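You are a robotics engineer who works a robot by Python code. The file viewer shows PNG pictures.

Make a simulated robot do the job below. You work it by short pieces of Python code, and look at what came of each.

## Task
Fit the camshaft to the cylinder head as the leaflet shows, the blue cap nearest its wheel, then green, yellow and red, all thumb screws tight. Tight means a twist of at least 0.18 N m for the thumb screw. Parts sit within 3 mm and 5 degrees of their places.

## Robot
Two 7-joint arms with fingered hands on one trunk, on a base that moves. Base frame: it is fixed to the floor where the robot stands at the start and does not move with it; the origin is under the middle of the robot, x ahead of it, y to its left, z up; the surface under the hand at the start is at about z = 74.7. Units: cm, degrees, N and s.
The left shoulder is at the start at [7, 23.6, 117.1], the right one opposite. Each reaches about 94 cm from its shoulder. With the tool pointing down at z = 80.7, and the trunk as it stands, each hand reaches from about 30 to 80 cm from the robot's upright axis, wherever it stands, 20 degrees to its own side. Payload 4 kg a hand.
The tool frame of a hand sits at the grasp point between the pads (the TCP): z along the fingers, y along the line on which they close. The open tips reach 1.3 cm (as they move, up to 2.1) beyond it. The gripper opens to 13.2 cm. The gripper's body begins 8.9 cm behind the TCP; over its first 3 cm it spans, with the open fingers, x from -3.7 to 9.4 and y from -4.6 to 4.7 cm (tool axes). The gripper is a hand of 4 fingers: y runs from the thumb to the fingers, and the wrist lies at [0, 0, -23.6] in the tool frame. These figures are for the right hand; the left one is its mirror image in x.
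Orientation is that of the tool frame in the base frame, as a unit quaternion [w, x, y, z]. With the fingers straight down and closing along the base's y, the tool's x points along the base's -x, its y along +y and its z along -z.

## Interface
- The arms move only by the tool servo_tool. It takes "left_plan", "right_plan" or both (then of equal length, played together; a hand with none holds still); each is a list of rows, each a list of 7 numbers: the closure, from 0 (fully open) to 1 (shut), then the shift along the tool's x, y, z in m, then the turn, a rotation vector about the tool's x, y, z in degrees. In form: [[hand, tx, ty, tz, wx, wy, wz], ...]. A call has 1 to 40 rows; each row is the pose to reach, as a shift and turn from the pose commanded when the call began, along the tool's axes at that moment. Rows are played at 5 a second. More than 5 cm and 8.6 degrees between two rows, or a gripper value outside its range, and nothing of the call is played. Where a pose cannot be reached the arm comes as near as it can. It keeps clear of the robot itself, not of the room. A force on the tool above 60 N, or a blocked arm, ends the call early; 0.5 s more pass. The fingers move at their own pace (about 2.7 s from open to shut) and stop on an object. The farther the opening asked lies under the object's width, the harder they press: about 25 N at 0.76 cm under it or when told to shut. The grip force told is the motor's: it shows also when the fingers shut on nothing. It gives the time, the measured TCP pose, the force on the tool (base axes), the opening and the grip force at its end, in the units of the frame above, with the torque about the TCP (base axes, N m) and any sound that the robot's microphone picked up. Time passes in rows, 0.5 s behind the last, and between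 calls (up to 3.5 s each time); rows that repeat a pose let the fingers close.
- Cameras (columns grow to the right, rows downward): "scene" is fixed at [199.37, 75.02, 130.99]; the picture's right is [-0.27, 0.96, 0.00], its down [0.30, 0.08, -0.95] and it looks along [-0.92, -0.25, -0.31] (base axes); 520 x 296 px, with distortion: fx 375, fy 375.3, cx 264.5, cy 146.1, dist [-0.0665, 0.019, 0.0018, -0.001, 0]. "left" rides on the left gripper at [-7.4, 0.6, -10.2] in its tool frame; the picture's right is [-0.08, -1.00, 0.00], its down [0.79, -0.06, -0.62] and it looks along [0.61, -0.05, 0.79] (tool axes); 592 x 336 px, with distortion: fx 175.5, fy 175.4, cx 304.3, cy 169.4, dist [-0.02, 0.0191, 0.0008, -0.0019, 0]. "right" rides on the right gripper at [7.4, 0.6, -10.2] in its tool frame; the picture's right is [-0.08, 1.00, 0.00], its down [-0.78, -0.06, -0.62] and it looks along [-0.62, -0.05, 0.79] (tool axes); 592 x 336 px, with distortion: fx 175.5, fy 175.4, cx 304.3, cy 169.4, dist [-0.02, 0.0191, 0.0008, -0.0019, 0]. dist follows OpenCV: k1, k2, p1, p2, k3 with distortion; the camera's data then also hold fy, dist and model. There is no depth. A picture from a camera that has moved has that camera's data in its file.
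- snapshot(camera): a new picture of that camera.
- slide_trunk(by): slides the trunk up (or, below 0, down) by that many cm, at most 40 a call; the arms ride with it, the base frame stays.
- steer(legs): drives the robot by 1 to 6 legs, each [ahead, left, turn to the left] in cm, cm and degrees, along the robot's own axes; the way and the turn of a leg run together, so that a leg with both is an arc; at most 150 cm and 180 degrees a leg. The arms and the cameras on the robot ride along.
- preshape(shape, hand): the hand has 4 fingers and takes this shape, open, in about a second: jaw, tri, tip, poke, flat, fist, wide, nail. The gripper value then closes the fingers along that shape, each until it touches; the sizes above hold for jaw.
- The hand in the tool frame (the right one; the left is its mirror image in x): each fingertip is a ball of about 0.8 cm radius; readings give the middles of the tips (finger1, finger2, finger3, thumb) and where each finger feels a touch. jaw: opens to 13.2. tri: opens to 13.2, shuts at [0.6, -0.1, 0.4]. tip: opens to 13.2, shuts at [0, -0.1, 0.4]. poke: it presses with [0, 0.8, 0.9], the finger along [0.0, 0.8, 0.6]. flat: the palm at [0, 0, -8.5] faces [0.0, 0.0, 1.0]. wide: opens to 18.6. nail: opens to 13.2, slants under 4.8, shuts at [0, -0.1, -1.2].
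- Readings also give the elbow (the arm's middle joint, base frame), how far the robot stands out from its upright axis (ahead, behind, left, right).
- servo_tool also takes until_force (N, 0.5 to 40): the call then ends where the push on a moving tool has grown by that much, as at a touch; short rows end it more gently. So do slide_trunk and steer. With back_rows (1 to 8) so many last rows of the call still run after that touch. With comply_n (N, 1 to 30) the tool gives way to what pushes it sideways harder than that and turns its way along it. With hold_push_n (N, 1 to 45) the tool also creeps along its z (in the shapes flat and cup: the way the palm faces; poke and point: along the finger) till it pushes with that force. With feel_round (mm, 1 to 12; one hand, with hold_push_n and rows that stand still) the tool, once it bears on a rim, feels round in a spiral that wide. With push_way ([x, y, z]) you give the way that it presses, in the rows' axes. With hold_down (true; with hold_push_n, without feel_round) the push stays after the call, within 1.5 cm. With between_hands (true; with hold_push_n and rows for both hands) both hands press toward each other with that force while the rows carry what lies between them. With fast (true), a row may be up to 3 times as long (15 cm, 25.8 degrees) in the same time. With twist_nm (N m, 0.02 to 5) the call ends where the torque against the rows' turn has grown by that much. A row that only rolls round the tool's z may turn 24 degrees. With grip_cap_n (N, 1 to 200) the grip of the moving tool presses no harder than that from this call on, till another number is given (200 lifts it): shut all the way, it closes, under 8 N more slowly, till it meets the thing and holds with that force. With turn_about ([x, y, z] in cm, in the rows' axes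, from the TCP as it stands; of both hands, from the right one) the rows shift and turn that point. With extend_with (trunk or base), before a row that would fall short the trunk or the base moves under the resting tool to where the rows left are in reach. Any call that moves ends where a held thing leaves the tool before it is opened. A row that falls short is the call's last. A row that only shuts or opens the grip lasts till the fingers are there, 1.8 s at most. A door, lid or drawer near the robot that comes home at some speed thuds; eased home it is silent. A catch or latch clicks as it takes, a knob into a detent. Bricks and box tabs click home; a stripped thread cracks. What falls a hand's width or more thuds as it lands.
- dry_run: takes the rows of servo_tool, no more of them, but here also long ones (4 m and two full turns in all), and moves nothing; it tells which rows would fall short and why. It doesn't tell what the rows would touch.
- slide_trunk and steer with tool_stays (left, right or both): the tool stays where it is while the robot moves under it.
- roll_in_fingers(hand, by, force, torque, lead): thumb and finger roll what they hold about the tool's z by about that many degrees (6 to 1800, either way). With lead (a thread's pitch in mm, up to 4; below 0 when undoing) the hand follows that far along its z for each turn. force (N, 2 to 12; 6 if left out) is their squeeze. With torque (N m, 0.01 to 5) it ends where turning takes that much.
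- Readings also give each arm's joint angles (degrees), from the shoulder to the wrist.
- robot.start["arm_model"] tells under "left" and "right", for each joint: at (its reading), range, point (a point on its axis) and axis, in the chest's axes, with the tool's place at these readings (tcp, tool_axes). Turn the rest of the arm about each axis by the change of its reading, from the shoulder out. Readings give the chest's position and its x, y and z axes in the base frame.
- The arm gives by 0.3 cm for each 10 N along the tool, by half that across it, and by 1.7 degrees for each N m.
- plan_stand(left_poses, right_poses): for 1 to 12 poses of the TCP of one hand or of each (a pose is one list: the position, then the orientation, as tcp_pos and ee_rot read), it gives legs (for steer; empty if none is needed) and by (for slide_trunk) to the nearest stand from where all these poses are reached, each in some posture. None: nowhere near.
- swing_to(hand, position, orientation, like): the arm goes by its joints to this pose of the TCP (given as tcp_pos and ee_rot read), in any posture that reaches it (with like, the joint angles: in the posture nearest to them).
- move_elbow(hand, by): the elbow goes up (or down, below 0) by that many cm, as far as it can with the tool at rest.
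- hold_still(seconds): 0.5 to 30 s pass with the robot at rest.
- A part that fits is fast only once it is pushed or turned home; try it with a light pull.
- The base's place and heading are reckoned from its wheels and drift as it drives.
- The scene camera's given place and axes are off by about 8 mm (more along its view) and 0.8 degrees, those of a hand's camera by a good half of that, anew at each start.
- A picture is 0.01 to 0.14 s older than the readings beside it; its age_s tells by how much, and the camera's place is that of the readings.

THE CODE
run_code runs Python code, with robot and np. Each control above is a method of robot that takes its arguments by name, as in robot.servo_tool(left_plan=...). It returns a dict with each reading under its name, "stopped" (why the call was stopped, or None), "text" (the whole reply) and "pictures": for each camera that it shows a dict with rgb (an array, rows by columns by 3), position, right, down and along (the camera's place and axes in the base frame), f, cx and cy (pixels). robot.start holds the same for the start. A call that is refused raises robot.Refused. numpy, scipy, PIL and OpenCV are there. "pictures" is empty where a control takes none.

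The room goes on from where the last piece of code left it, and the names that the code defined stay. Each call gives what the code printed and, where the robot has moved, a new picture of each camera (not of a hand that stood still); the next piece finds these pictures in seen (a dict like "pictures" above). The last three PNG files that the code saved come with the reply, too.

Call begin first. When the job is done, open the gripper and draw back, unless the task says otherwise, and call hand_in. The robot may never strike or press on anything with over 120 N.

Request:
begin()

```text
The code runs in /workdir/runs/start0.
time: 0.0
left_tcp_pos: [35.5, 43.34, 103.2]
left_ee_rot: [-0.001, 0.0, 1.0, -0.001]
left_wrist_force: [0.3, 0.3, -0.4]
left_moment: [-0.01, -0.01, -0.03]
left_gripper_width: 13.18
left_grasp_force: 0.0
left_shape: jaw
left_fingertips: [[-2.38, 7.37, 0.52], [-0.03, 7.35, 0.52], [2.32, 7.43, 0.53], [0.05, -7.62, 0.44]]
left_joint angles: [8.0, 137.3, -7.0, 127.8, -59.5, 37.5, -138.1]
left_elbow: [6.14, 47.5, 142.52]
right_tcp_pos: [56.01, 1.91, 106.09]
right_ee_rot: [-0.001, 0.0, 1.0, -0.001]
right_wrist_force: [0.9, -0.2, -0.1]
right_moment: [0.0, -0.01, -0.01]
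right_gripper_width: 13.2
right_grasp_force: 0.0
right_shape: jaw
right_fingertips: [[2.32, 7.39, 0.48], [0.05, 7.44, 0.58], [-2.25, 7.32, 0.52], [-0.03, -7.52, 0.4]]
right_joint angles: [125.5, -0.9, -110.8, 70.2, -83.7, 40.2, 66.8]
right_elbow: [35.85, -20.04, 136.11]
trunk travel left (down, up): [-65.0, 29.0]
robot x, y, heading: [-0.19, 0.48, -0.4]
stands out: [61.3, 28.8, 55.8, 29.8]
chest position: [0.35, 0.22, 117.05]
chest axes: [[1.0, 0.0, -0.0029], [0.0, 1.0, -0.0017], [0.0029, 0.0017, 1.0]]
at 0 s; pictures: scene, right, left
```

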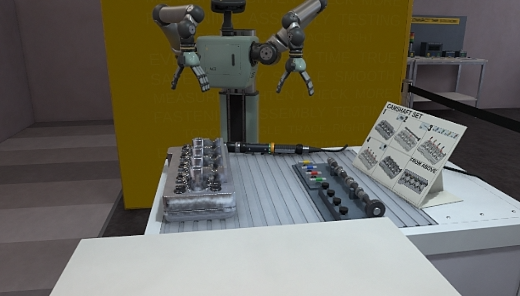

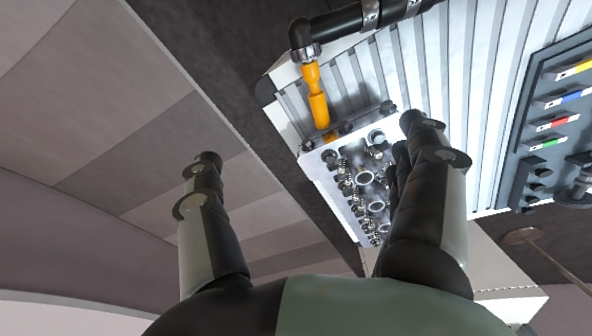

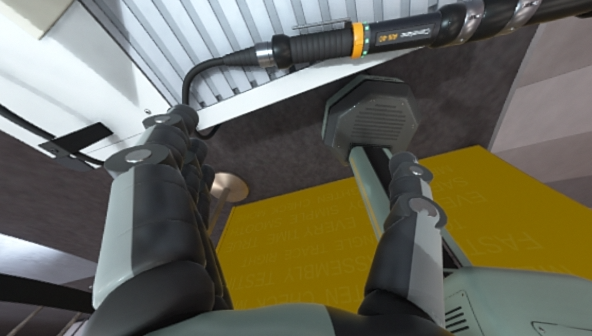

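```python
import numpy as np, cv2, os
from PIL import Image
print(robot.start.keys())
print({k:v for k,v in robot.start.items() if k not in ('pictures','text')})
P=robot.start['pictures']
for c in P: print(c,{k:v for k,v in P[c].items() if k!='rgb'})
def crop(p,box,s,name):
    im=Image.fromarray(p['rgb']).crop(box)
    im=im.resize((int(im.width*s),int(im.height*s)),Image.LANCZOS); im.save(name)
crop(P['scene'],(140,90,480,250),4,'a.png')
crop(P['scene'],(340,90,480,220),8,'b.png')
print(os.getcwd())
```

```text
dict_keys(['stopped', 'text', 'time', 'left_tcp_pos', 'left_ee_rot', 'left_wrist_force', 'left_moment', 'left_gripper_width', 'left_grasp_force', 'left_shape', 'left_fingertips', 'left_joint angles', 'left_elbow', 'right_tcp_pos', 'right_ee_rot', 'right_wrist_force', 'right_moment', 'right_gripper_width', 'right_grasp_force', 'right_shape', 'right_fingertips', 'right_joint angles', 'right_elbow', 'trunk travel left (down, up)', 'robot x, y, heading', 'stands out', 'chest position', 'chest axes', 'pictures', 'arm_model'])
{'stopped': None, 'time': 0.0, 'left_tcp_pos': [35.5, 43.34, 103.2], 'left_ee_rot': [-0.001, 0.0, 1.0, -0.001], 'left_wrist_force': [0.3, 0.3, -0.4], 'left_moment': [-0.01, -0.01, -0.03], 'left_gripper_width': 13.18, 'left_grasp_force': 0.0, 'left_shape': 'jaw', 'left_fingertips': [[-2.38, 7.37, 0.52], [-0.03, 7.35, 0.52], [2.32, 7.43, 0.53], [0.05, -7.62, 0.44]], 'left_joint angles': [8.0, 137.3, -7.0, 127.8, -59.5, 37.5, -138.1], 'left_elbow': [6.14, 47.5, 142.52], 'right_tcp_pos': [56.01, 1.91, 106.09], 'right_ee_rot': [-0.001, 0.0, 1.0, -0.001], 'right_wrist_force': [0.9, -0.2, -0.1], 'right_moment': [0.0, -0.01, -0.01], 'right_gripper_width': 13.2, 'right_grasp_force': 0.0, 'right_shape': 'jaw', 'right_fingertips': [[2.32, 7.39, 0.48], [0.05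, 7.44, 0.58], [-2.25, 7.32, 0.52], [-0.03, -7.52, 0.4]], 'right_joint angles': [125.5, -0.9, -110.8, 70.2, -83.7, 40.2, 66.8], 'right_elbow': [35.85, -20.04, 136.11], 'trunk travel left (down, up)': [-65.0, 29.0], 'robot x, y, heading': [-0.19, 0.48, -0.4], 'stands out': [61.3, 28.8, 55.8, 29.8], 'chest position': [0.35, 0.22, 117.05], 'chest axes': [[1.0, 0.0, -0.0029], [0.0, 1.0, -0.0017], [0.0029, 0.0017, 1.0]], 'arm_model': {'left': {'at': [8.04, 137.32, -6.95, 127.82, -59.53, 37.52, -138.11], 'range': [[-66.0, 170.0], [-23.0, 147.0], [-147.0, 147.0], [2.0, 144.0], [-84.0, 84.0], [-115.0, 115.0], [-172.0, 172.0]], 'point': [[6.66, 16.03, 0.07], [6.66, 23.35, 0.09], [5.57, 30.4, 7.68], [6.14, 47.13, 25.59], [31.6, 39.32, 16.34], [34.82, 42.9, 10.14], [34.84, 42.91, 4.64]], 'axis': [[0.0, -1.0, -0.0017], [0.9898, -0.0002, 0.1428], [0.105, -0.6766, -0.7288], [-0.0237, 0.7309, -0.682], [-0.5267, -0.589, -0.6129], [-0.7444, 0.6677, -0.002], [-0.0047, -0.0024, 1.0]], 'slides': [False, False, False, False, False, False, False], 'tcp': [34.93, 42.95, -13.5], 'tool_axes': [[-1.0, 0.0, -0.0047], [0.0, 1.0, 0.0024], [0.0047, 0.0024, -1.0]]}, 'right': {'at': [125.45, -0.89, -110.78, 70.2, -83.65, 40.19, 66.75], 'range': [[-66.0, 170.0], [-23.0, 147.0], [-147.0, 147.0], [2.0, 144.0], [-84.0, 84.0], [-115.0, 115.0], [-172.0, 172.0]], 'point': [[6.66, -16.43, 0.02], [6.66, -23.75, 0.01], [15.13, -23.6, 6.08], [35.51, -20.31, 19.31], [50.55, 3.54, 19.08], [55.23, 1.55, 13.11], [55.25, 1.56, 7.61]], 'axis': [[0.0, -1.0, -0.0017], [0.5824, 0.0014, -0.8129], [0.8128, 0.0146, 0.5824], [-0.549, 0.3534, 0.7574], [0.6988, -0.3031, 0.6479], [0.395, 0.9187, 0.0037], [0.0046, 0.002, -1.0]], 'slides': [False, False, False, False, False, False, False], 'tcp': [55.34, 1.59, -10.53], 'tool_axes':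 [[-1.0, 0.0004, -0.0046], [0.0004, 1.0, 0.002], [0.0046, 0.002, -1.0]]}}}
scene {'position': array([199.37,  75.02, 130.99]), 'right': array([-0.2673,  0.9636,  0.    ]), 'down': array([ 0.298 ,  0.0827, -0.951 ]), 'along': array([-0.9164, -0.2542, -0.3092]), 'f': 375.0, 'cx': 264.5, 'cy': 146.1, 'fy': 375.3, 'dist': array([-0.0665,  0.019 ,  0.0018, -0.001 ,  0.    ]), 'model': 'radial', 'age_s': 0.081}
right {'position': array([ 48.65,   2.55, 116.33]), 'right': array([ 0.0777,  0.997 , -0.0021]), 'down': array([ 0.7862, -0.06  ,  0.6151]), 'along': array([ 0.6131, -0.0494, -0.7884]), 'f': 175.5, 'cx': 304.3, 'cy': 169.4, 'fy': 175.4, 'dist': array([-0.02  ,  0.0191,  0.0008, -0.0019,  0.    ]), 'model': 'radial', 'age_s': 0.097}
left {'position': array([ 42.75,  43.95, 113.24]), 'right': array([ 0.0766, -0.9971,  0.0011]), 'down': array([-0.7845, -0.0595,  0.6172]), 'along': array([-0.6153, -0.0481, -0.7869]), 'f': 175.5, 'cx': 304.3, 'cy': 169.4, 'fy': 175.4, 'dist': array([-0.02  ,  0.0191,  0.0008, -0.0019,  0.    ]), 'model': 'radial', 'age_s': 0.072}
/workdir/runs/start0
at 0 s; pictures: a.png, b.png
```

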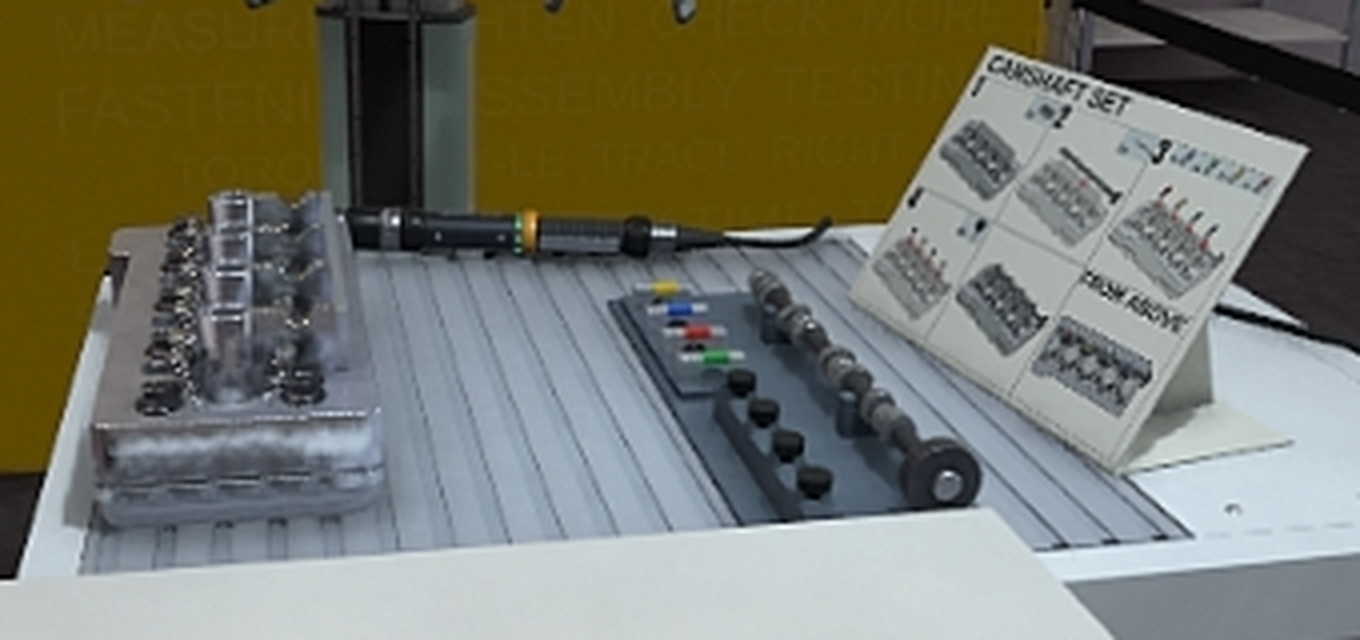

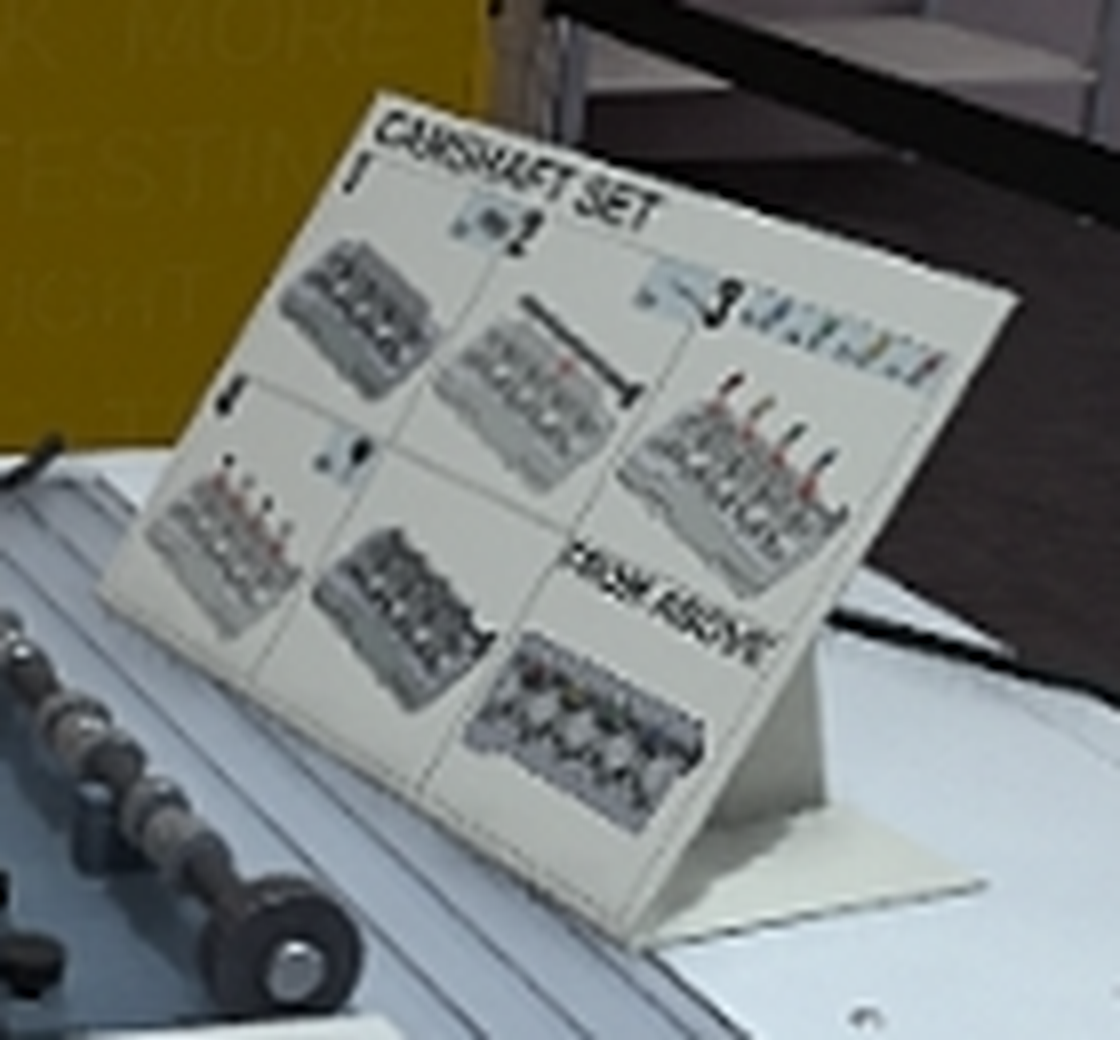

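```python
from scipy.spatial.transform import Rotation as R, Slerp
def Kd(p): return np.array([[p['f'],0,p['cx']],[0,p['fy'],p['cy']],[0,0,1.]]),np.array(p['dist'],float)
def Rc(p): return np.array([p['right'],p['down'],p['along']],float).T
def ray(p,u,v):
    K,d=Kd(p)
    x=cv2.undistortPointsIter(np.array([[[u,v]]],float),K,d,None,None,(3,50,1e-9))[0,0]
    r=Rc(p)@np.array([x[0],x[1],1]); return r/np.linalg.norm(r)
def onz(p,u,v,z):
    r=ray(p,u,v); o=np.array(p['position']); return o+r*(z-o[2])/r[2]
def proj(p,X):
    X=np.atleast_2d(np.array(X,float)); K,d=Kd(p)
    Xc=(X-np.array(p['position']))@Rc(p)
    return cv2.projectPoints(Xc,np.zeros(3),np.zeros(3),K,d)[0][:,0]
def tri(obs):
    A=np.zeros((3,3));b=np.zeros(3)
    for p,u,v in obs:
        r=ray(p,u,v);M=np.eye(3)-np.outer(r,r);A+=M;b+=M@np.array(p['position'])
    X=np.linalg.solve(A,b)
    return X,[np.round(proj(p,X)[0]-[u,v],1).tolist() for p,u,v in obs]
np.set_printoptions(precision=2,suppress=True,linewidth=150)
S=P['scene']
for n,(u,v),z in [('head fl',(165,221),74.7),('head fr',(235,218),74.7),('head top fl',(163,195),83),('leaf bl',(352.5,165),74.7),('leaf br',(419.5,208),74.7),('wheel',(376,210),78),('camend',(330,160),79),('yellow',(305,162),77),('green',(318,179),77),('screw1',(325,185),78),('screw4',(343.5,210),78),('tray',(292,165),75),('tool',(272,149),77),('table corner',(167,148),74.7),('table c2',(161,234),74.7)]:
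    print(n,onz(S,u,v,z))
```

```text
head fl [110.95  19.32  74.7 ]
head fr [103.41  39.04  74.7 ]
head top fl [110.29  19.08  83.  ]
leaf bl [47.39 71.41 74.7 ]
leaf br [81.59 94.67 74.7 ]
wheel [93.26 80.5  78.  ]
camend [55.65 62.58 79.  ]
yellow [55.3  52.39 77.  ]
green [71.71 60.01 77.  ]
screw1 [78.74 63.36 78.  ]
screw4 [95.8  70.97 78.  ]
tray [54.97 46.9  75.  ]
tool [42.55 35.06 77.  ]
table corner [ 47.82 -15.58  74.7 ]
table c2 [117.89  21.99  74.7 ]
at 0 s; pictures: none, as the robot has not moved
```

```python
ST={'r':robot.start}
def q2R(q): return R.from_quat([q[1],q[2],q[3],q[0]])
def R2q(r):
    q=r.as_quat(); return [float(q[3]),float(q[0]),float(q[1]),float(q[2])]
def upd(r):
    ST['r']=r; return r
def pose(h):
    r=ST['r']; return np.array(r[h+'_tcp_pos'],float),q2R(r[h+'_ee_rot'])
GR={'left':0.0,'right':0.0}
def show(r=None,h=None):
    r=r or ST['r']
    print('t',r['time'],'stopped',r['stopped'])
    for hh in ([h] if h else ['left','right']):
        print(' ',hh,r[hh+'_tcp_pos'],r[hh+'_ee_rot'],'F',r[hh+'_wrist_force'],'M',r[hh+'_moment'],'w',r[hh+'_gripper_width'],'g',r[hh+'_grasp_force'],'J',r[hh+'_joint angles'])
def rows_to(h,p,Rt=None,g=None,step=3.0,astep=7.0,start=None,minrows=1):
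    p0,R0=start or pose(h)
    Rt=R0 if Rt is None else Rt
    g=GR[h] if g is None else g
    d=R0.inv().apply(np.array(p,float)-p0); w=(R0.inv()*Rt).as_rotvec(degrees=True)
    n=int(max(minrows,np.ceil(np.linalg.norm(d)/step),np.ceil(np.linalg.norm(w)/astep)))
    return [[float(g)]+list(map(float,d*(i/n)/100))+list(map(float,w*(i/n))) for i in range(1,n+1)]
def move(h,p,Rt=None,g=None,step=3.0,astep=7.0,quiet=False,minrows=1,**kw):
    rows=rows_to(h,p,Rt,g,step,astep,minrows=minrows)
    if g is not None: GR[h]=g
    assert len(rows)<=40,len(rows)
    r=upd(robot.servo_tool(**{h+'_plan':rows},**kw))
    if not quiet: show(r,h)
    return r
def dry(h,p,Rt=None):
    rows=rows_to(h,p,Rt)
    r=robot.dry_run(**{h+'_plan':rows}); print(r['text']); return r
def Rdown(yaw=0,pitch=0,roll=0):
    # yaw about base z; pitch about tool y; roll about tool x
    return R.from_euler('z',yaw,degrees=True)*q2R([0,0,1,0])*R.from_euler('y',pitch,degrees=True)*R.from_euler('x',roll,degrees=True)
def snap(c): return robot.snapshot(camera=c)['pictures'][c]
def big(p,name='a.png',s=2.5,box=None):
    box=box or (0,0,p['rgb'].shape[1],p['rgb'].shape[0]); crop(p,box,s,name)
r=upd(robot.preshape(shape='wide',hand='right'))
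dry('right',[62,8,112],Rdown(25))
```

```text
right hand would fall short: row 3, 4 (row 3: the arm would meet the robot's body; short by 1.8 cm and 4.0 degrees; the last pose is in reach with the trunk moved by 15.0 cm; with extend_with the robot looks for a place from which the rows are in reach)
right fingertips at the last pose, as now bent (base frame): [[55.5, 16.1, 113.3], [57.6, 17.1, 113.3], [59.6, 18.1, 113.4], [66.1, -1.2, 113.6]]
at 1 s; pictures: scene, right
```

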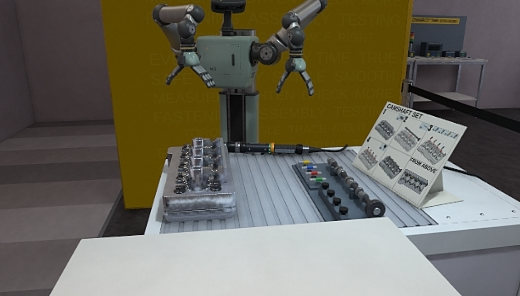

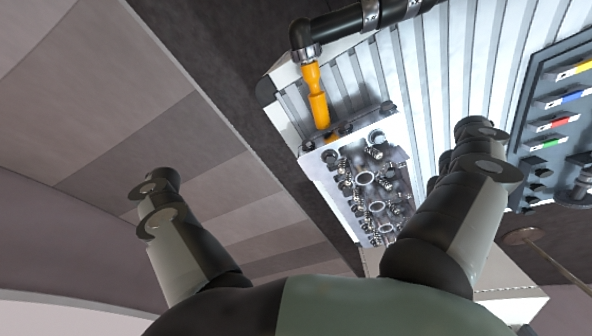

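```python
Lp=P['left'];Rp=seen['right']
for n,uv in [('edge a',(215,126)),('edge b',(330,84)),('edge c',(425,50)),('edge l',(100,165)),('plate a',(190,112)),('plate b',(400,42))]:
    print(n,onz(Lp,*uv,74.7))
for n,uv in [('corner',(268,76)),('side a',(300,150)),('side b',(360,250)),('plate corner',(277,92)),('far edge',(470,221)),('far edge',(505,212))]:
    print(n,onz(Rp,*uv,74.7))
big(Rp,'a.png',4,(240,0,592,300))
big(Lp,'b.png',2.5)
crop(P['scene'],(120,0,520,296),3.5,'c.png')
```

```text
edge a [23.93 63.41 74.7 ]
edge b [34.97 38.07 74.7 ]
edge c [41.97 21.68 74.7 ]
edge l [10.01 96.61 74.7 ]
plate a [26.9  68.15 74.7 ]
plate b [42.78 26.72 74.7 ]
corner [55.16 -5.86 74.7 ]
side a [74.08 -0.78 74.7 ]
side b [130.92  22.36  74.7 ]
plate corner [58.52 -4.51 74.7 ]
far edge [111.23  62.51  74.7 ]
far edge [106.17  71.91  74.7 ]
at 1 s; pictures: a.png, b.png, c.png
```

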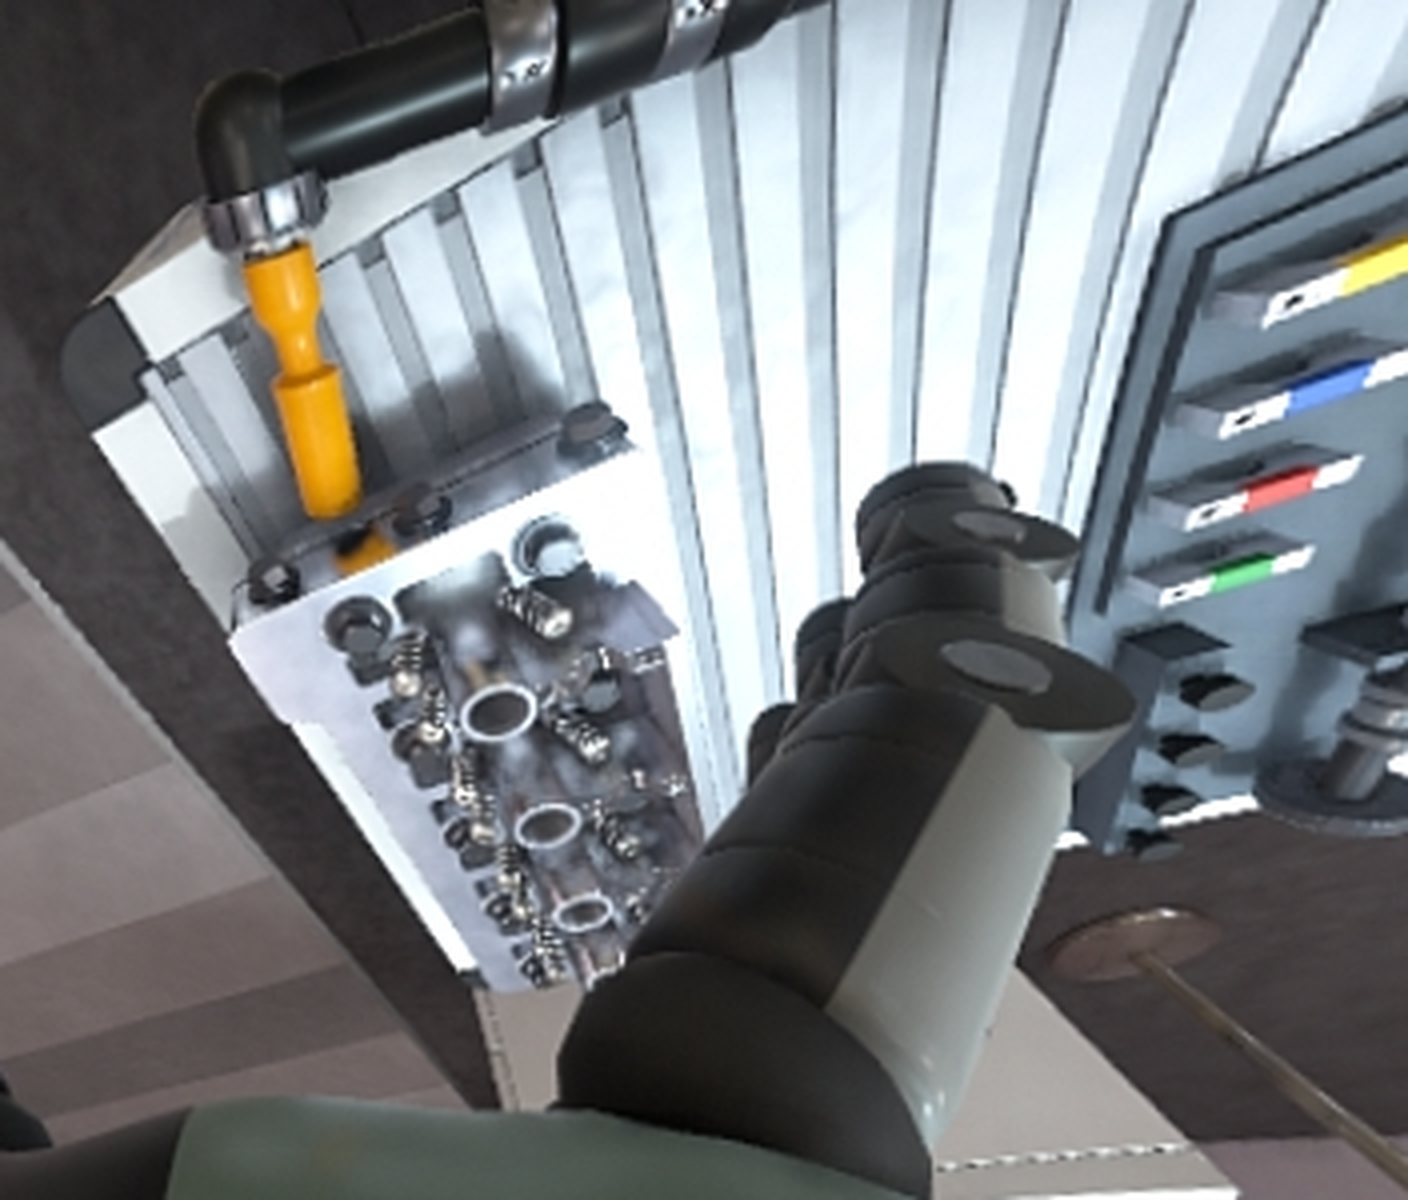

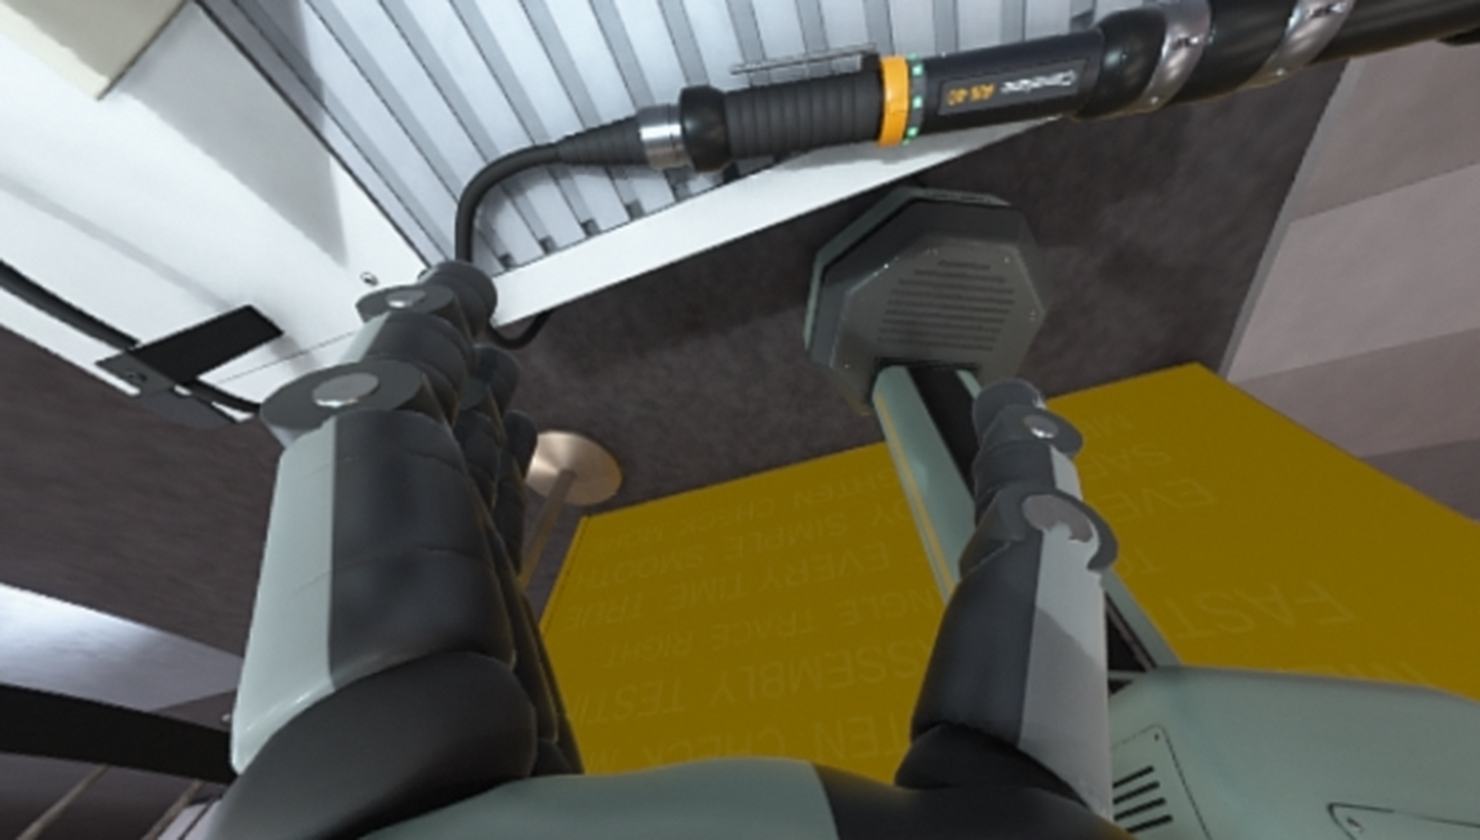

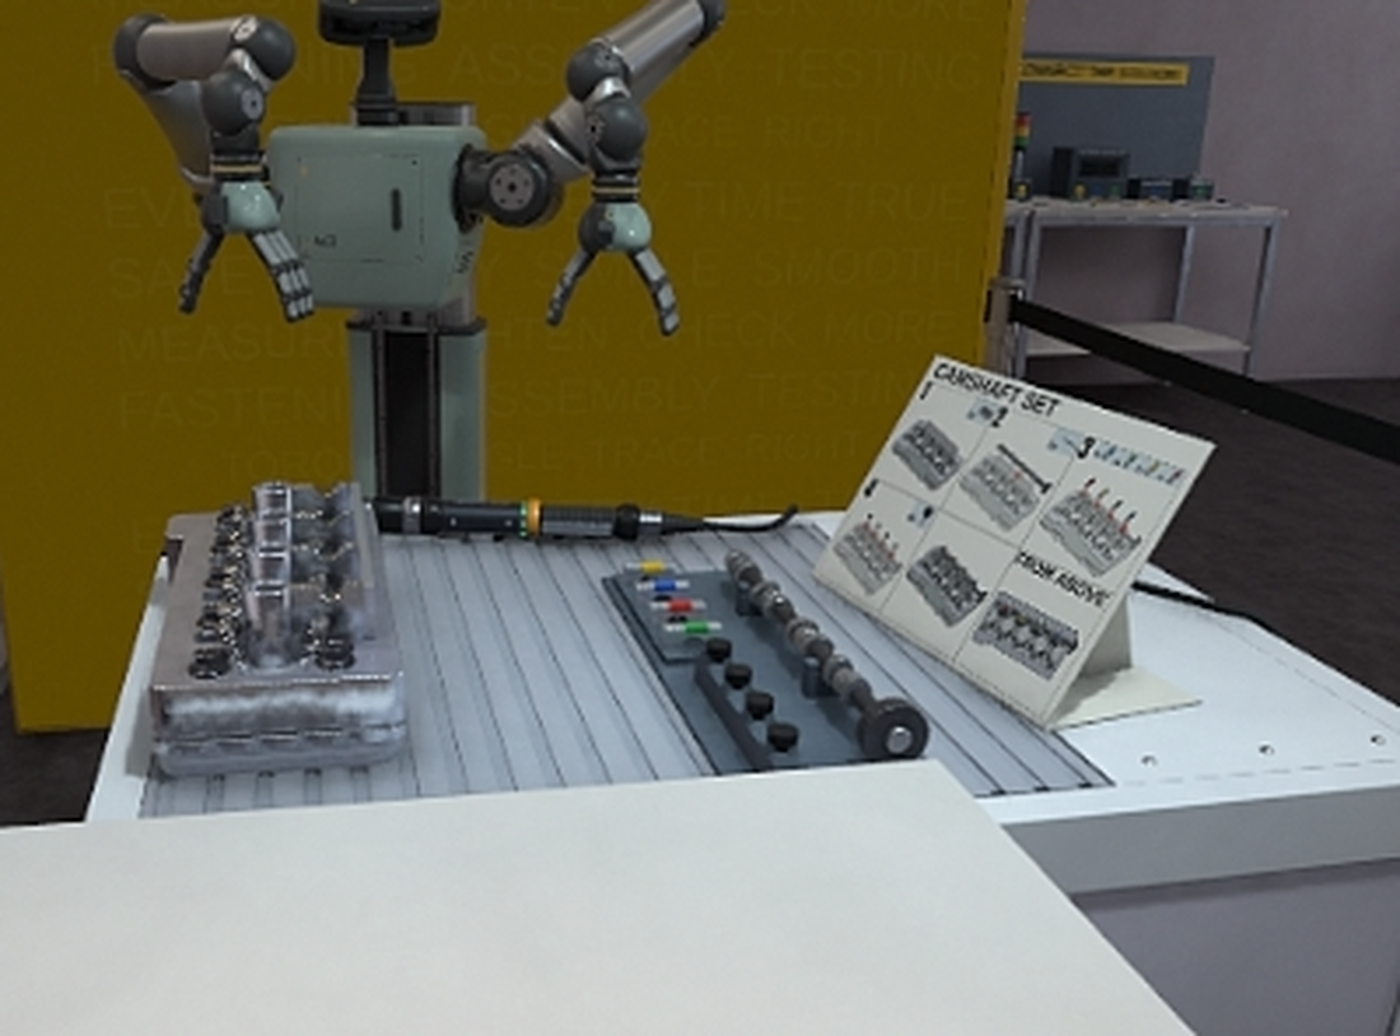

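```python
import time
TH=np.radians(23.4)
def uv(X): return np.array([X[0]*np.cos(TH)+X[1]*np.sin(TH),-X[0]*np.sin(TH)+X[1]*np.cos(TH),X[2]])
for n,p_,z in [('carpet',(130,5),0),('carpet',(200,90),0),('carpet',(300,205),0),('carpet',(355,272),0),('stanchion',(523,236),0),('plinth',(492,241),0),('plinth',(492,241),90)]:
    print(n,uv(onz(Rp,*p_,z)))
for n,p_,z in [('wall',(234,207),0),('wall',(478,146),0),('carpet',(490,148),0),('carpet',(535,30),0),('stanchion',(226,187),0),('base',(362,75),15),('base',(325,100),15),('base',(405,82),15)]:
    X=onz(Lp,*p_,z);print(n,X,uv(X))
for z in (75,85,95,100,105):
    print(z,uv(onz(S,82,239,z)),uv(onz(S,388,217,z)))
print(uv(S['position']))
```

```text
carpet [ -1.62 -86.61   0.  ]
carpet [ 39.76 -87.79   0.  ]
carpet [163.44 -84.5    0.  ]
carpet [341.02 -84.11  -0.  ]
stanchion [329.87 119.66   0.  ]
plinth [329.55  91.61   0.  ]
plinth [109.97   7.62  90.  ]
wall [-98.04 102.52  -0.  ] [-49.26 133.02  -0.  ]
wall [-13.7  -90.73   0.  ] [-48.6  -77.82   0.  ]
carpet [ -14.71 -100.63    0.  ] [-53.46 -86.51   0.  ]
carpet [ 50.1  -69.96  -0.  ] [ 18.19 -84.1   -0.  ]
stanchion [-70.92 104.99   0.  ] [-23.39 124.52   0.  ]
base [28.35 13.57 15.  ] [31.4   1.19 15.  ]
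base [14.72 30.35 15.  ] [25.56 22.01 15.  ]
base [26.95 -9.45 15.  ] [ 20.98 -19.38  15.  ]
75 [117.46 -48.12  75.  ] [117.08  41.29  75.  ]
85 [134.48 -41.37  85.  ] [134.17  32.07  85.  ]
95 [151.5  -34.62  95.  ] [151.26  22.85  95.  ]
100 [160.01 -31.25 100.  ] [159.8   18.24 100.  ]
105 [168.52 -27.87 105.  ] [168.35  13.63 105.  ]
[212.77 -10.33 130.99]
at 1 s; pictures: none, as the robot has not moved
```

```python
r=upd(robot.slide_trunk(by=6))
r=upd(robot.steer(legs=[[0,0,23.8],[10,8,0]]))
print(r['text'])
```

```text
time: 5.3
left_tcp_pos: [20.21, 65.71, 109.22]
left_ee_rot: [0.0, -0.215, 0.977, -0.001]
left_wrist_force: [-0.2, -0.2, -0.9]
left_moment: [0.01, 0.0, 0.05]
left_gripper_width: 13.18
left_grasp_force: 0.2
left_shape: jaw
left_fingertips: [[-2.38, 7.37, 0.52], [-0.03, 7.35, 0.52], [2.32, 7.43, 0.53], [0.05, -7.62, 0.44]]
left_joint angles: [8.1, 137.3, -7.0, 127.9, -59.6, 37.6, -138.1]
left_elbow: [-7.78, 57.26, 148.52]
right_tcp_pos: [56.08, 36.84, 112.22]
right_ee_rot: [-0.003, -0.214, 0.977, -0.002]
right_wrist_force: [-0.1, -0.2, 0.5]
right_moment: [0.0, -0.01, 0.01]
right_gripper_width: 18.4
right_grasp_force: 0.1
right_shape: wide
right_fingertips: [[2.27, 10.17, -1.12], [0.07, 10.08, -1.21], [-2.38, 10.07, -1.15], [0.06, -10.3, -1.6]]
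right_joint angles: [125.3, -0.8, -110.5, 70.2, -84.0, 40.0, 66.7]
right_elbow: [47.0, 8.36, 142.46]
trunk travel left (down, up): [-71.0, 23.0]
robot x, y, heading: [6.13, 11.27, 24.7]
stands out: [61.3, 28.8, 55.8, 29.8]
chest position: [6.29, 11.91, 123.08]
chest axes: [[0.908, 0.4189, -0.0033], [-0.419, 0.908, -0.002], [0.0022, 0.0032, 1.0]]
at 5 s; pictures: scene, right, left
```

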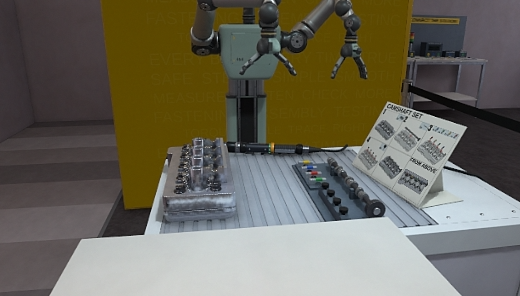

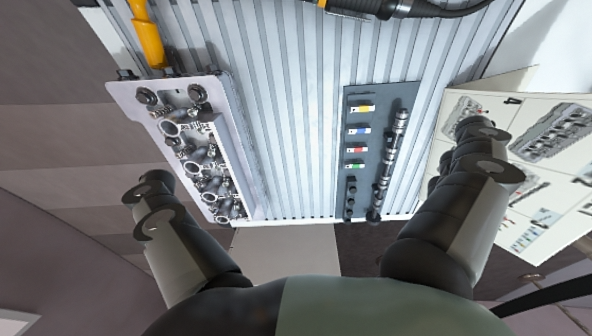

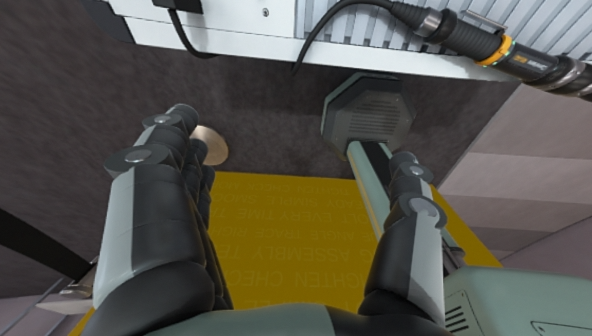

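```python
def XY(u,v,z): return np.array([u*np.cos(TH)-v*np.sin(TH),u*np.sin(TH)+v*np.cos(TH),z])
A0=23.4
CAM={'left':np.array([-7.4,0.6,-10.2]),'right':np.array([7.4,0.6,-10.2])}
R1=seen['right']
print(tri([(S,352.5,165),(R1,445,88)]), uv(tri([(S,352.5,165),(R1,445,88)])[0]))
for n,p_ in [('tray nl',(344,86)),('tray nr',(421,81)),('far l',(233,227)),('far r',(412,219)),('leaf far',(419,198))]: print(n,uv(onz(R1,*p_,74.7)))
print(uv(pose('left')[0]),uv(pose('right')[0]))
Rl=Rdown(A0-90,25)
print(Rl.apply([0,0,1]),Rl.apply([0.61,-0.05,0.79]))
dry('left',XY(85,36,100),Rl)
Rr=Rdown(A0+90,-25)
print(Rr.apply([0,0,1]),Rr.apply([-0.61,-0.05,0.79]))
dry('right',XY(82,30,100),Rr)
```

```text
(array([47.08, 71.41, 74.59]), [[0.0, -0.0], [-0.0, -0.0]]) [71.57 46.84 74.59]
tray nl [69.73 21.13 74.7 ]
tray nr [69.55 40.15 74.7 ]
far l [128.11 -25.29  74.7 ]
far r [126.34  56.07  74.7 ]
leaf far [112.63  54.42  74.7 ]
[ 44.64  52.28 109.22] [ 66.1   11.54 112.22]
[-0.17  0.39 -0.91] [-0.4   0.79 -0.46]
left hand would fall short: row 7, 8, 9, 10, 11, 12, 13, 14, 15 (row 7: joint 2, 7 at its end (1 is at the shoulder); short by 1.7 cm and 4.0 degrees; another posture of the arm reaches the last pose; with extend_with the robot looks for a place from which the rows are in reach)
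left fingertips at the last pose, as now bent (base frame): [[71.1, 67.8, 98.6], [70.3, 69.7, 99.6], [69.5, 71.7, 100.5], [56.5, 63.8, 99.7]]
[-0.17  0.39 -0.91] [-0.31  0.83 -0.46]
right hand would fall short: row 13, 14 (row 13: joint 2, 3 at its end (1 is at the shoulder); short by 1.1 cm and 3.0 degrees; no clear posture reaches the last pose from here; it does with the base 10.0 cm ahead and 0.0 to the left; it does with the tool turned by [11.0, -25.0, -13.0] degrees about the base axes; with extend_with the robot looks for a place from which the rows are in reach)
right fingertips at the last pose, as now bent (base frame): [[55.0, 53.5, 100.2], [54.2, 55.4, 101.2], [53.4, 57.3, 102.1], [73.0, 63.3, 101.6]]
at 5 s; pictures: scene
```

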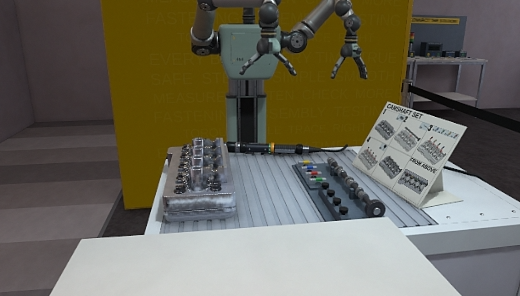

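```python
from scipy.optimize import least_squares
AM=robot.start['arm_model']
def fk_c(h,q):
    m=AM[h];Rr=np.eye(3);t=np.zeros(3);pts=[]
    for i in range(7):
        a=np.array(m['axis'][i]);a=a/np.linalg.norm(a);p=np.array(m['point'][i])
        pts.append(Rr@p+t)
        Ri=R.from_rotvec(a*np.radians(q[i]-m['at'][i])).as_matrix()
        t=Rr@(p-Ri@p)+t;Rr=Rr@Ri
    return Rr@np.array(m['tcp'])+t,Rr@np.array(m['tool_axes']).T,np.array(pts)
def chest(r=None):
    r=r or ST['r'];return np.array(r['chest position']),np.array(r['chest axes']).T
def chest_at(u,v,head,z): return XY(u,v,z),R.from_euler('z',head,degrees=True).as_matrix()
def fk(h,q,ch=None):
    c,Rch=ch or chest();p,Rt,pts=fk_c(h,q);return Rch@p+c,Rch@Rt,pts@Rch.T+c
for h in ('left','right'): print(fk(h,ST['r'][h+'_joint angles'])[0],pose(h)[0])
def ik(h,p,Rt,ch=None,seeds=None,n=12,rs=0):
    c,Rch=ch or chest();pc=Rch.T@(np.array(p)-c);Rm=Rch.T@Rt.as_matrix()
    rg=np.array(AM[h]['range']);mid=rg.mean(1);half=(rg[:,1]-rg[:,0])/2
    rng=np.random.default_rng(rs);out=[]
    seeds=seeds or [mid+half*rng.uniform(-.8,.8,7) for _ in range(n)]
    for s in seeds:
        def f(q):
            pp,RR,_=fk_c(h,q)
            return np.r_[(pp-pc)*3,R.from_matrix(RR@Rm.T).as_rotvec(degrees=True),0.6*((q-mid)/half)**3]
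        so=least_squares(f,np.clip(s,rg[:,0]+.1,rg[:,1]-.1),bounds=(rg[:,0],rg[:,1]),max_nfev=60)
        e=np.linalg.norm(so.fun[:6])
        if e<0.8:
            q=so.x;marg=np.min(half-np.abs(q-mid))
            if not any(np.abs(q-o[1]).max()<8 for o in out): out.append((marg,q,uv(fk(h,q,(c,Rch))[2][3])))
    return sorted(out,key=lambda o:-o[0])
t0=time.time()
for o in ik('left',XY(85,36,100),Rl): print(o)
print(time.time()-t0)
```

```text
[ 19.9   65.44 109.35] [ 20.21  65.71 109.22]
[ 55.82  36.43 112.36] [ 56.08  36.84 112.22]
(np.float64(5.526416537060399), array([  72.19,    1.42,  -33.16,   35.65,   21.48, -109.47,  -12.97]), array([ 50.5 ,  31.88, 114.96]))
(np.float64(5.130241862183311), array([  71.02,    2.16,  -28.6 ,   38.39,    8.04, -109.87,   -1.62]), array([ 50.36,  32.54, 114.39]))
1.7976369857788086
at 5 s; pictures: none, as the robot has not moved
```

```python
for h,p_,Rt in [('left',XY(82,38,100),Rdown(A0-110,25)),('left',XY(82,38,100),Rdown(A0-120,35)),('left',XY(80,38,98),Rdown(A0-100,10)),('left',XY(84,38,98),Rdown(A0-90,25,-20)),('left',XY(84,38,98),Rdown(A0-90,25,20)),('right',XY(80,34,100),Rdown(A0+60,-25)),('right',XY(82,36,98),Rdown(A0+65,-30))]:
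    print(h,uv(p_),uv(Rt.apply([0,0,1])))
    for o in ik(h,p_,Rt,n=8)[:2]: print('   ',o)
```

```text
left [ 82.  38. 100.] [ 0.14  0.4  -0.91]
    (np.float64(6.104936082992921), array([ 108.93,    5.25, -136.26,   46.78,  -77.9 ,   19.74,  105.77]), array([ 50.2 ,  33.75, 132.22]))
    (np.float64(0.10929357711776788), array([  57.22,   10.38,  -25.08,   67.77,    5.14, -114.89,  -18.48]), array([ 46.93,  37.6 , 106.86]))
left [ 82.  38. 100.] [ 0.29  0.5  -0.82]
    (np.float64(7.361772560918894), array([ 111.17,    9.39, -132.31,   62.41,  -76.64,    2.82,  107.75]), array([ 49.58,  36.1 , 133.62]))
    (np.float64(3.7377907240624637), array([  53.53,   15.34,  -32.81,   77.43,    3.94, -111.26,  -21.1 ]), array([ 45.27,  40.16, 105.04]))
left [80. 38. 98.] [ 0.03  0.17 -0.98]
    (np.float64(9.011098670602507), array([ 108.59,    9.68, -137.99,   45.4 ,  -74.28,   34.63,  111.47]), array([ 50.02,  36.5 , 131.9 ]))
    (np.float64(8.069950328538596), array([ 106.51,  -14.93,  123.93,   48.44,   69.56,   38.34, -138.35]), array([ 50.06,  26.3 , 131.13]))
left [84. 38. 98.] [ 0.34  0.4  -0.85]
    (np.float64(10.692197127795197), array([  51.01,   13.41,  -27.08,   75.57,    7.09, -104.31,    0.21]), array([ 44.7 ,  39.27, 103.8 ]))
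    (np.float64(9.28750030309385), array([ 105.97,   15.87, -121.61,   60.75,  -74.71,   -5.13,  128.37]), array([ 49.69,  39.65, 130.89]))
left [84. 38. 98.] [-0.34  0.4  -0.85]
right [ 80.  34. 100.] [ 0.21  0.37 -0.91]
right [82. 36. 98.] [ 0.21  0.45 -0.87]
at 5 s; pictures: none, as the robot has not moved
```

```python
dry('right',XY(72,-12,108),Rdown(A0,10))
print(uv(Rdown(A0,10).apply([-0.62,-0.05,0.79])))
move('right',XY(72,-12,108),Rdown(A0,10))
ph=snap('right');big(ph,'a.png',2.5)
Rl=Rdown(A0-120,35)
so=ik('left',XY(68,34,112),Rl,n=8)
for o in so: print(o)
```

```text
every row is in reach
right fingertips at the last pose, as now bent (base frame): [[64.8, 25.8, 109.6], [66.9, 26.7, 109.2], [69.0, 27.6, 108.8], [75.1, 8.0, 109.6]]
[ 0.47 -0.05 -0.89]
t 8.1 stopped None
  right [70.78, 17.18, 108.14] [-0.081, -0.204, 0.975, -0.019] F [-0.1, -0.8, -0.5] M [-0.01, 0.05, -0.02] w 18.4 g 0.0 J [128.3, 10.5, -145.9, 67.2, -71.5, 58.9, 43.5]
(np.float64(8.407190717752854), array([ 142.25,   10.22, -138.59,  102.15,  -74.38,   18.93,  129.67]), array([ 39.5 ,  36.33, 148.81]))
at 8 s; pictures: scene, right, a.png
```

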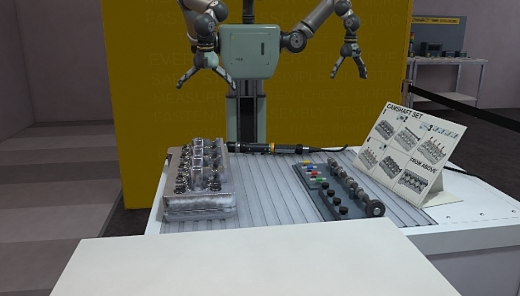

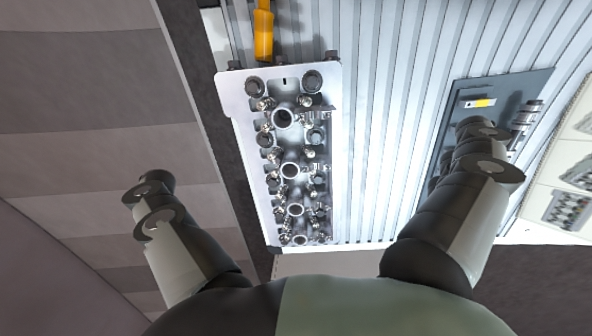

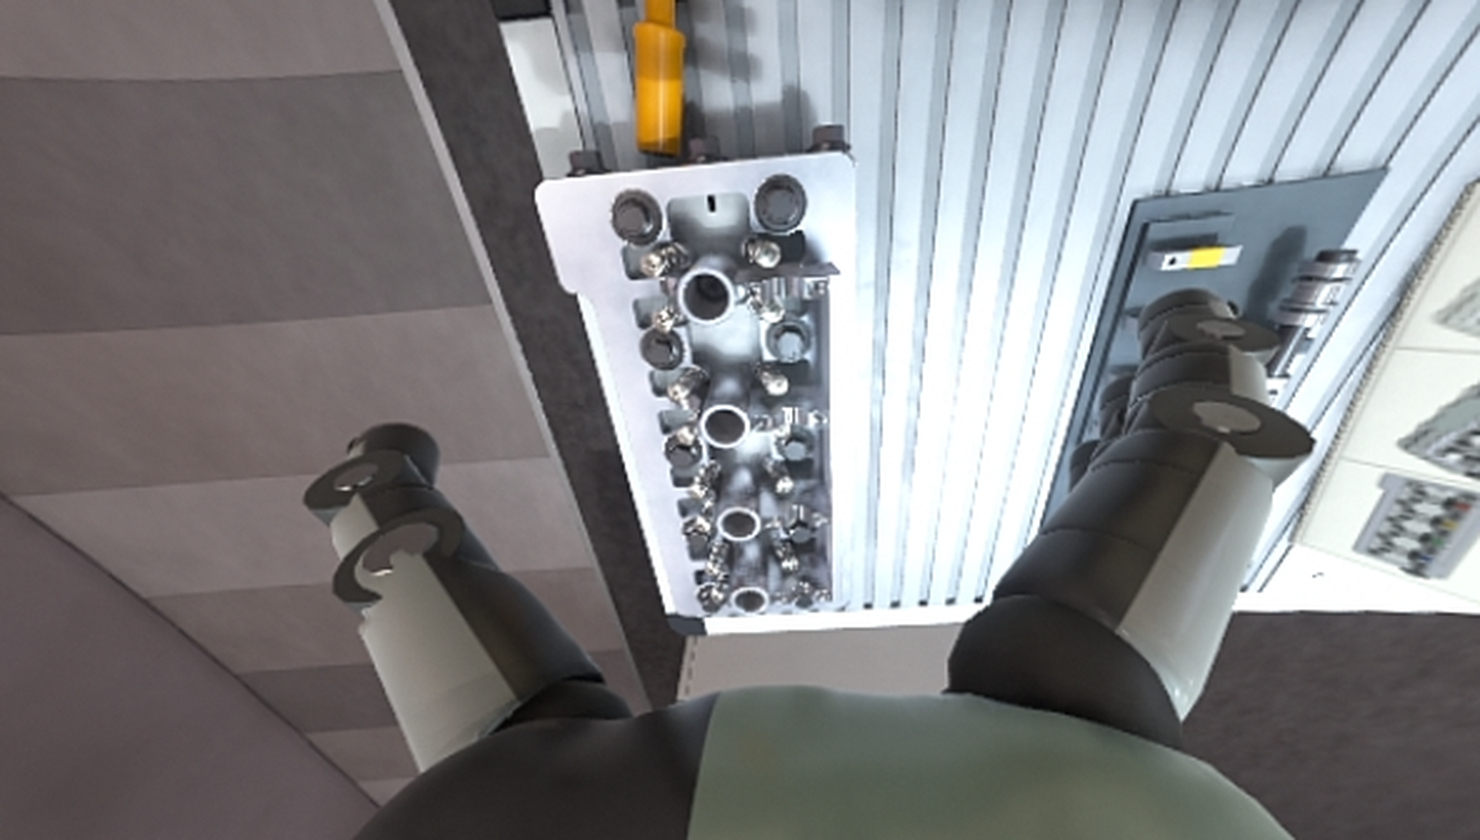

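```python
def swing(h,p,Rt,like=None):
    kw={} if like is None else {'like':[float(x) for x in like]}
    r=upd(robot.swing_to(hand=h,position=[float(x) for x in p],orientation=R2q(Rt),**kw)); show(r,h); return r
upd(robot.preshape(shape='wide',hand='left'))
try:
    swing('left',XY(68,34,112),Rl,so[0][1])
except robot.Refused as e: print('refused',e)
```

```text
t 15.6 stopped None
  left [48.79, 58.1, 112.01] [-0.201, 0.712, 0.634, 0.226] F [-0.1, -0.1, -0.4] M [0.01, -0.02, -0.02] w 18.58 g 0.0 J [140.8, 12.2, -135.2, 102.8, -77.9, 16.9, 129.7]
at 16 s; pictures: scene, left
```

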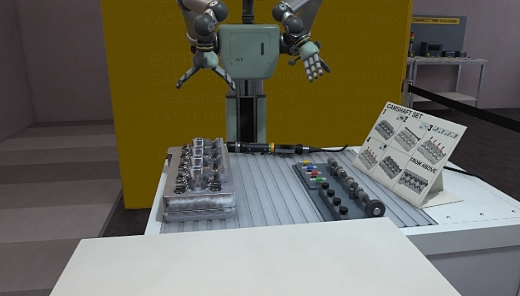

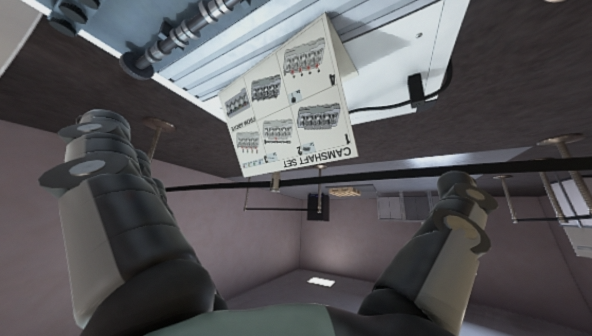

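```python
L1=seen['left']
for n,a,b in [('bl',(352.5,165),(324,13)),('br',(419.5,208),(218,93)),('tl',(387.5,101.5),(358,157)),('tr',(467,127),(245,176))]:
    X,e=tri([(S,*a),(L1,*b)]);print(n,uv(X),e)
Rl=Rdown(A0-115,25,-5)
dry('left',XY(84,40,96),Rl)
```

```text
bl [71.42 46.84 74.5 ] [[-0.1, 0.0], [0.0, 0.4]]
br [112.68  54.2   74.7 ] [[-0.5, 0.3], [0.2, 0.6]]
tl [ 68.45  61.44 101.01] [[0.2, -0.4], [-0.1, -0.8]]
tr [109.73  68.92 100.61] [[-0.2, 0.3], [0.0, 0.3]]
every row is in reach
left fingertips at the last pose, as now bent (base frame): [[71.4, 66.9, 97.0], [71.4, 68.9, 97.9], [71.5, 71.0, 98.9], [51.0, 70.1, 96.6]]
at 16 s; pictures: scene
```

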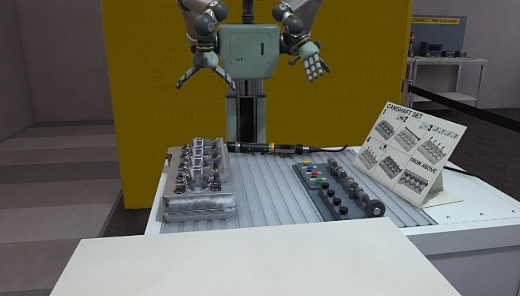

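```python
move('left',XY(84,40,98),Rl)
LF=[XY(68.45,61.44,101.0),XY(109.73,68.92,100.8),XY(71.42,46.84,74.6)]
def rect(p,O,ex,ey,w,h,ppc):
    xs=(np.arange(int(w*ppc))+.5)/ppc;ys=(np.arange(int(h*ppc))+.5)/ppc
    G=O+xs[None,:,None]*ex+ys[:,None,None]*ey
    Xc=(G-np.array(p['position']))@Rc(p);K,d=Kd(p)
    x=Xc[...,0]/Xc[...,2];y=Xc[...,1]/Xc[...,2];r2=x*x+y*y
    k=1+d[0]*r2+d[1]*r2**2+d[4]*r2**3
    xd=x*k+2*d[2]*x*y+d[3]*(r2+2*x*x);yd=y*k+d[2]*(r2+2*y*y)+2*d[3]*x*y
    mx=(xd*K[0,0]+K[0,2]).astype('f4');my=(yd*K[1,1]+K[1,2]).astype('f4')
    mx[Xc[...,2]<=0.1]=-10
    return cv2.remap(p['rgb'],mx,my,cv2.INTER_LANCZOS4)
def leaf(p,name,x0=0,y0=0,w=42,h=30,ppc=35):
    ex=LF[1]-LF[0];ex/=np.linalg.norm(ex);ey=LF[2]-LF[0];ey/=np.linalg.norm(ey)
    Image.fromarray(rect(p,LF[0]+x0*ex+y0*ey,ex,ey,w,h,ppc)).save(name)
Rl2=Rdown(A0-105,20,-10)
d=dry('left',XY(86,47,91),Rl2)
if 'every row' in d['text']:
    move('left',XY(86,47,91),Rl2)
leaf(snap('left'),'a.png')
```

```text
t 17.8 stopped None
  left [61.08, 70.08, 98.04] [-0.121, 0.706, 0.673, 0.184] F [0.1, 0.0, 0.4] M [0.0, -0.03, -0.02] w 18.58 g 0.0 J [110.0, 14.5, -132.4, 57.8, -69.8, 10.3, 104.9]
every row is in reach
left fingertips at the last pose, as now bent (base frame): [[70.8, 75.6, 93.0], [70.4, 77.8, 93.8], [70.1, 79.9, 94.5], [50.3, 75.9, 90.7]]
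t 19.8 stopped None
  left [60.08, 77.44, 90.74] [-0.073, 0.652, 0.734, 0.175] F [-0.6, -1.0, 0.1] M [0.03, 0.0, 0.01] w 18.58 g 0.1 J [98.3, 19.4, -126.3, 42.4, -64.9, 8.6, 99.6]
at 20 s; pictures: scene, left, a.png
```

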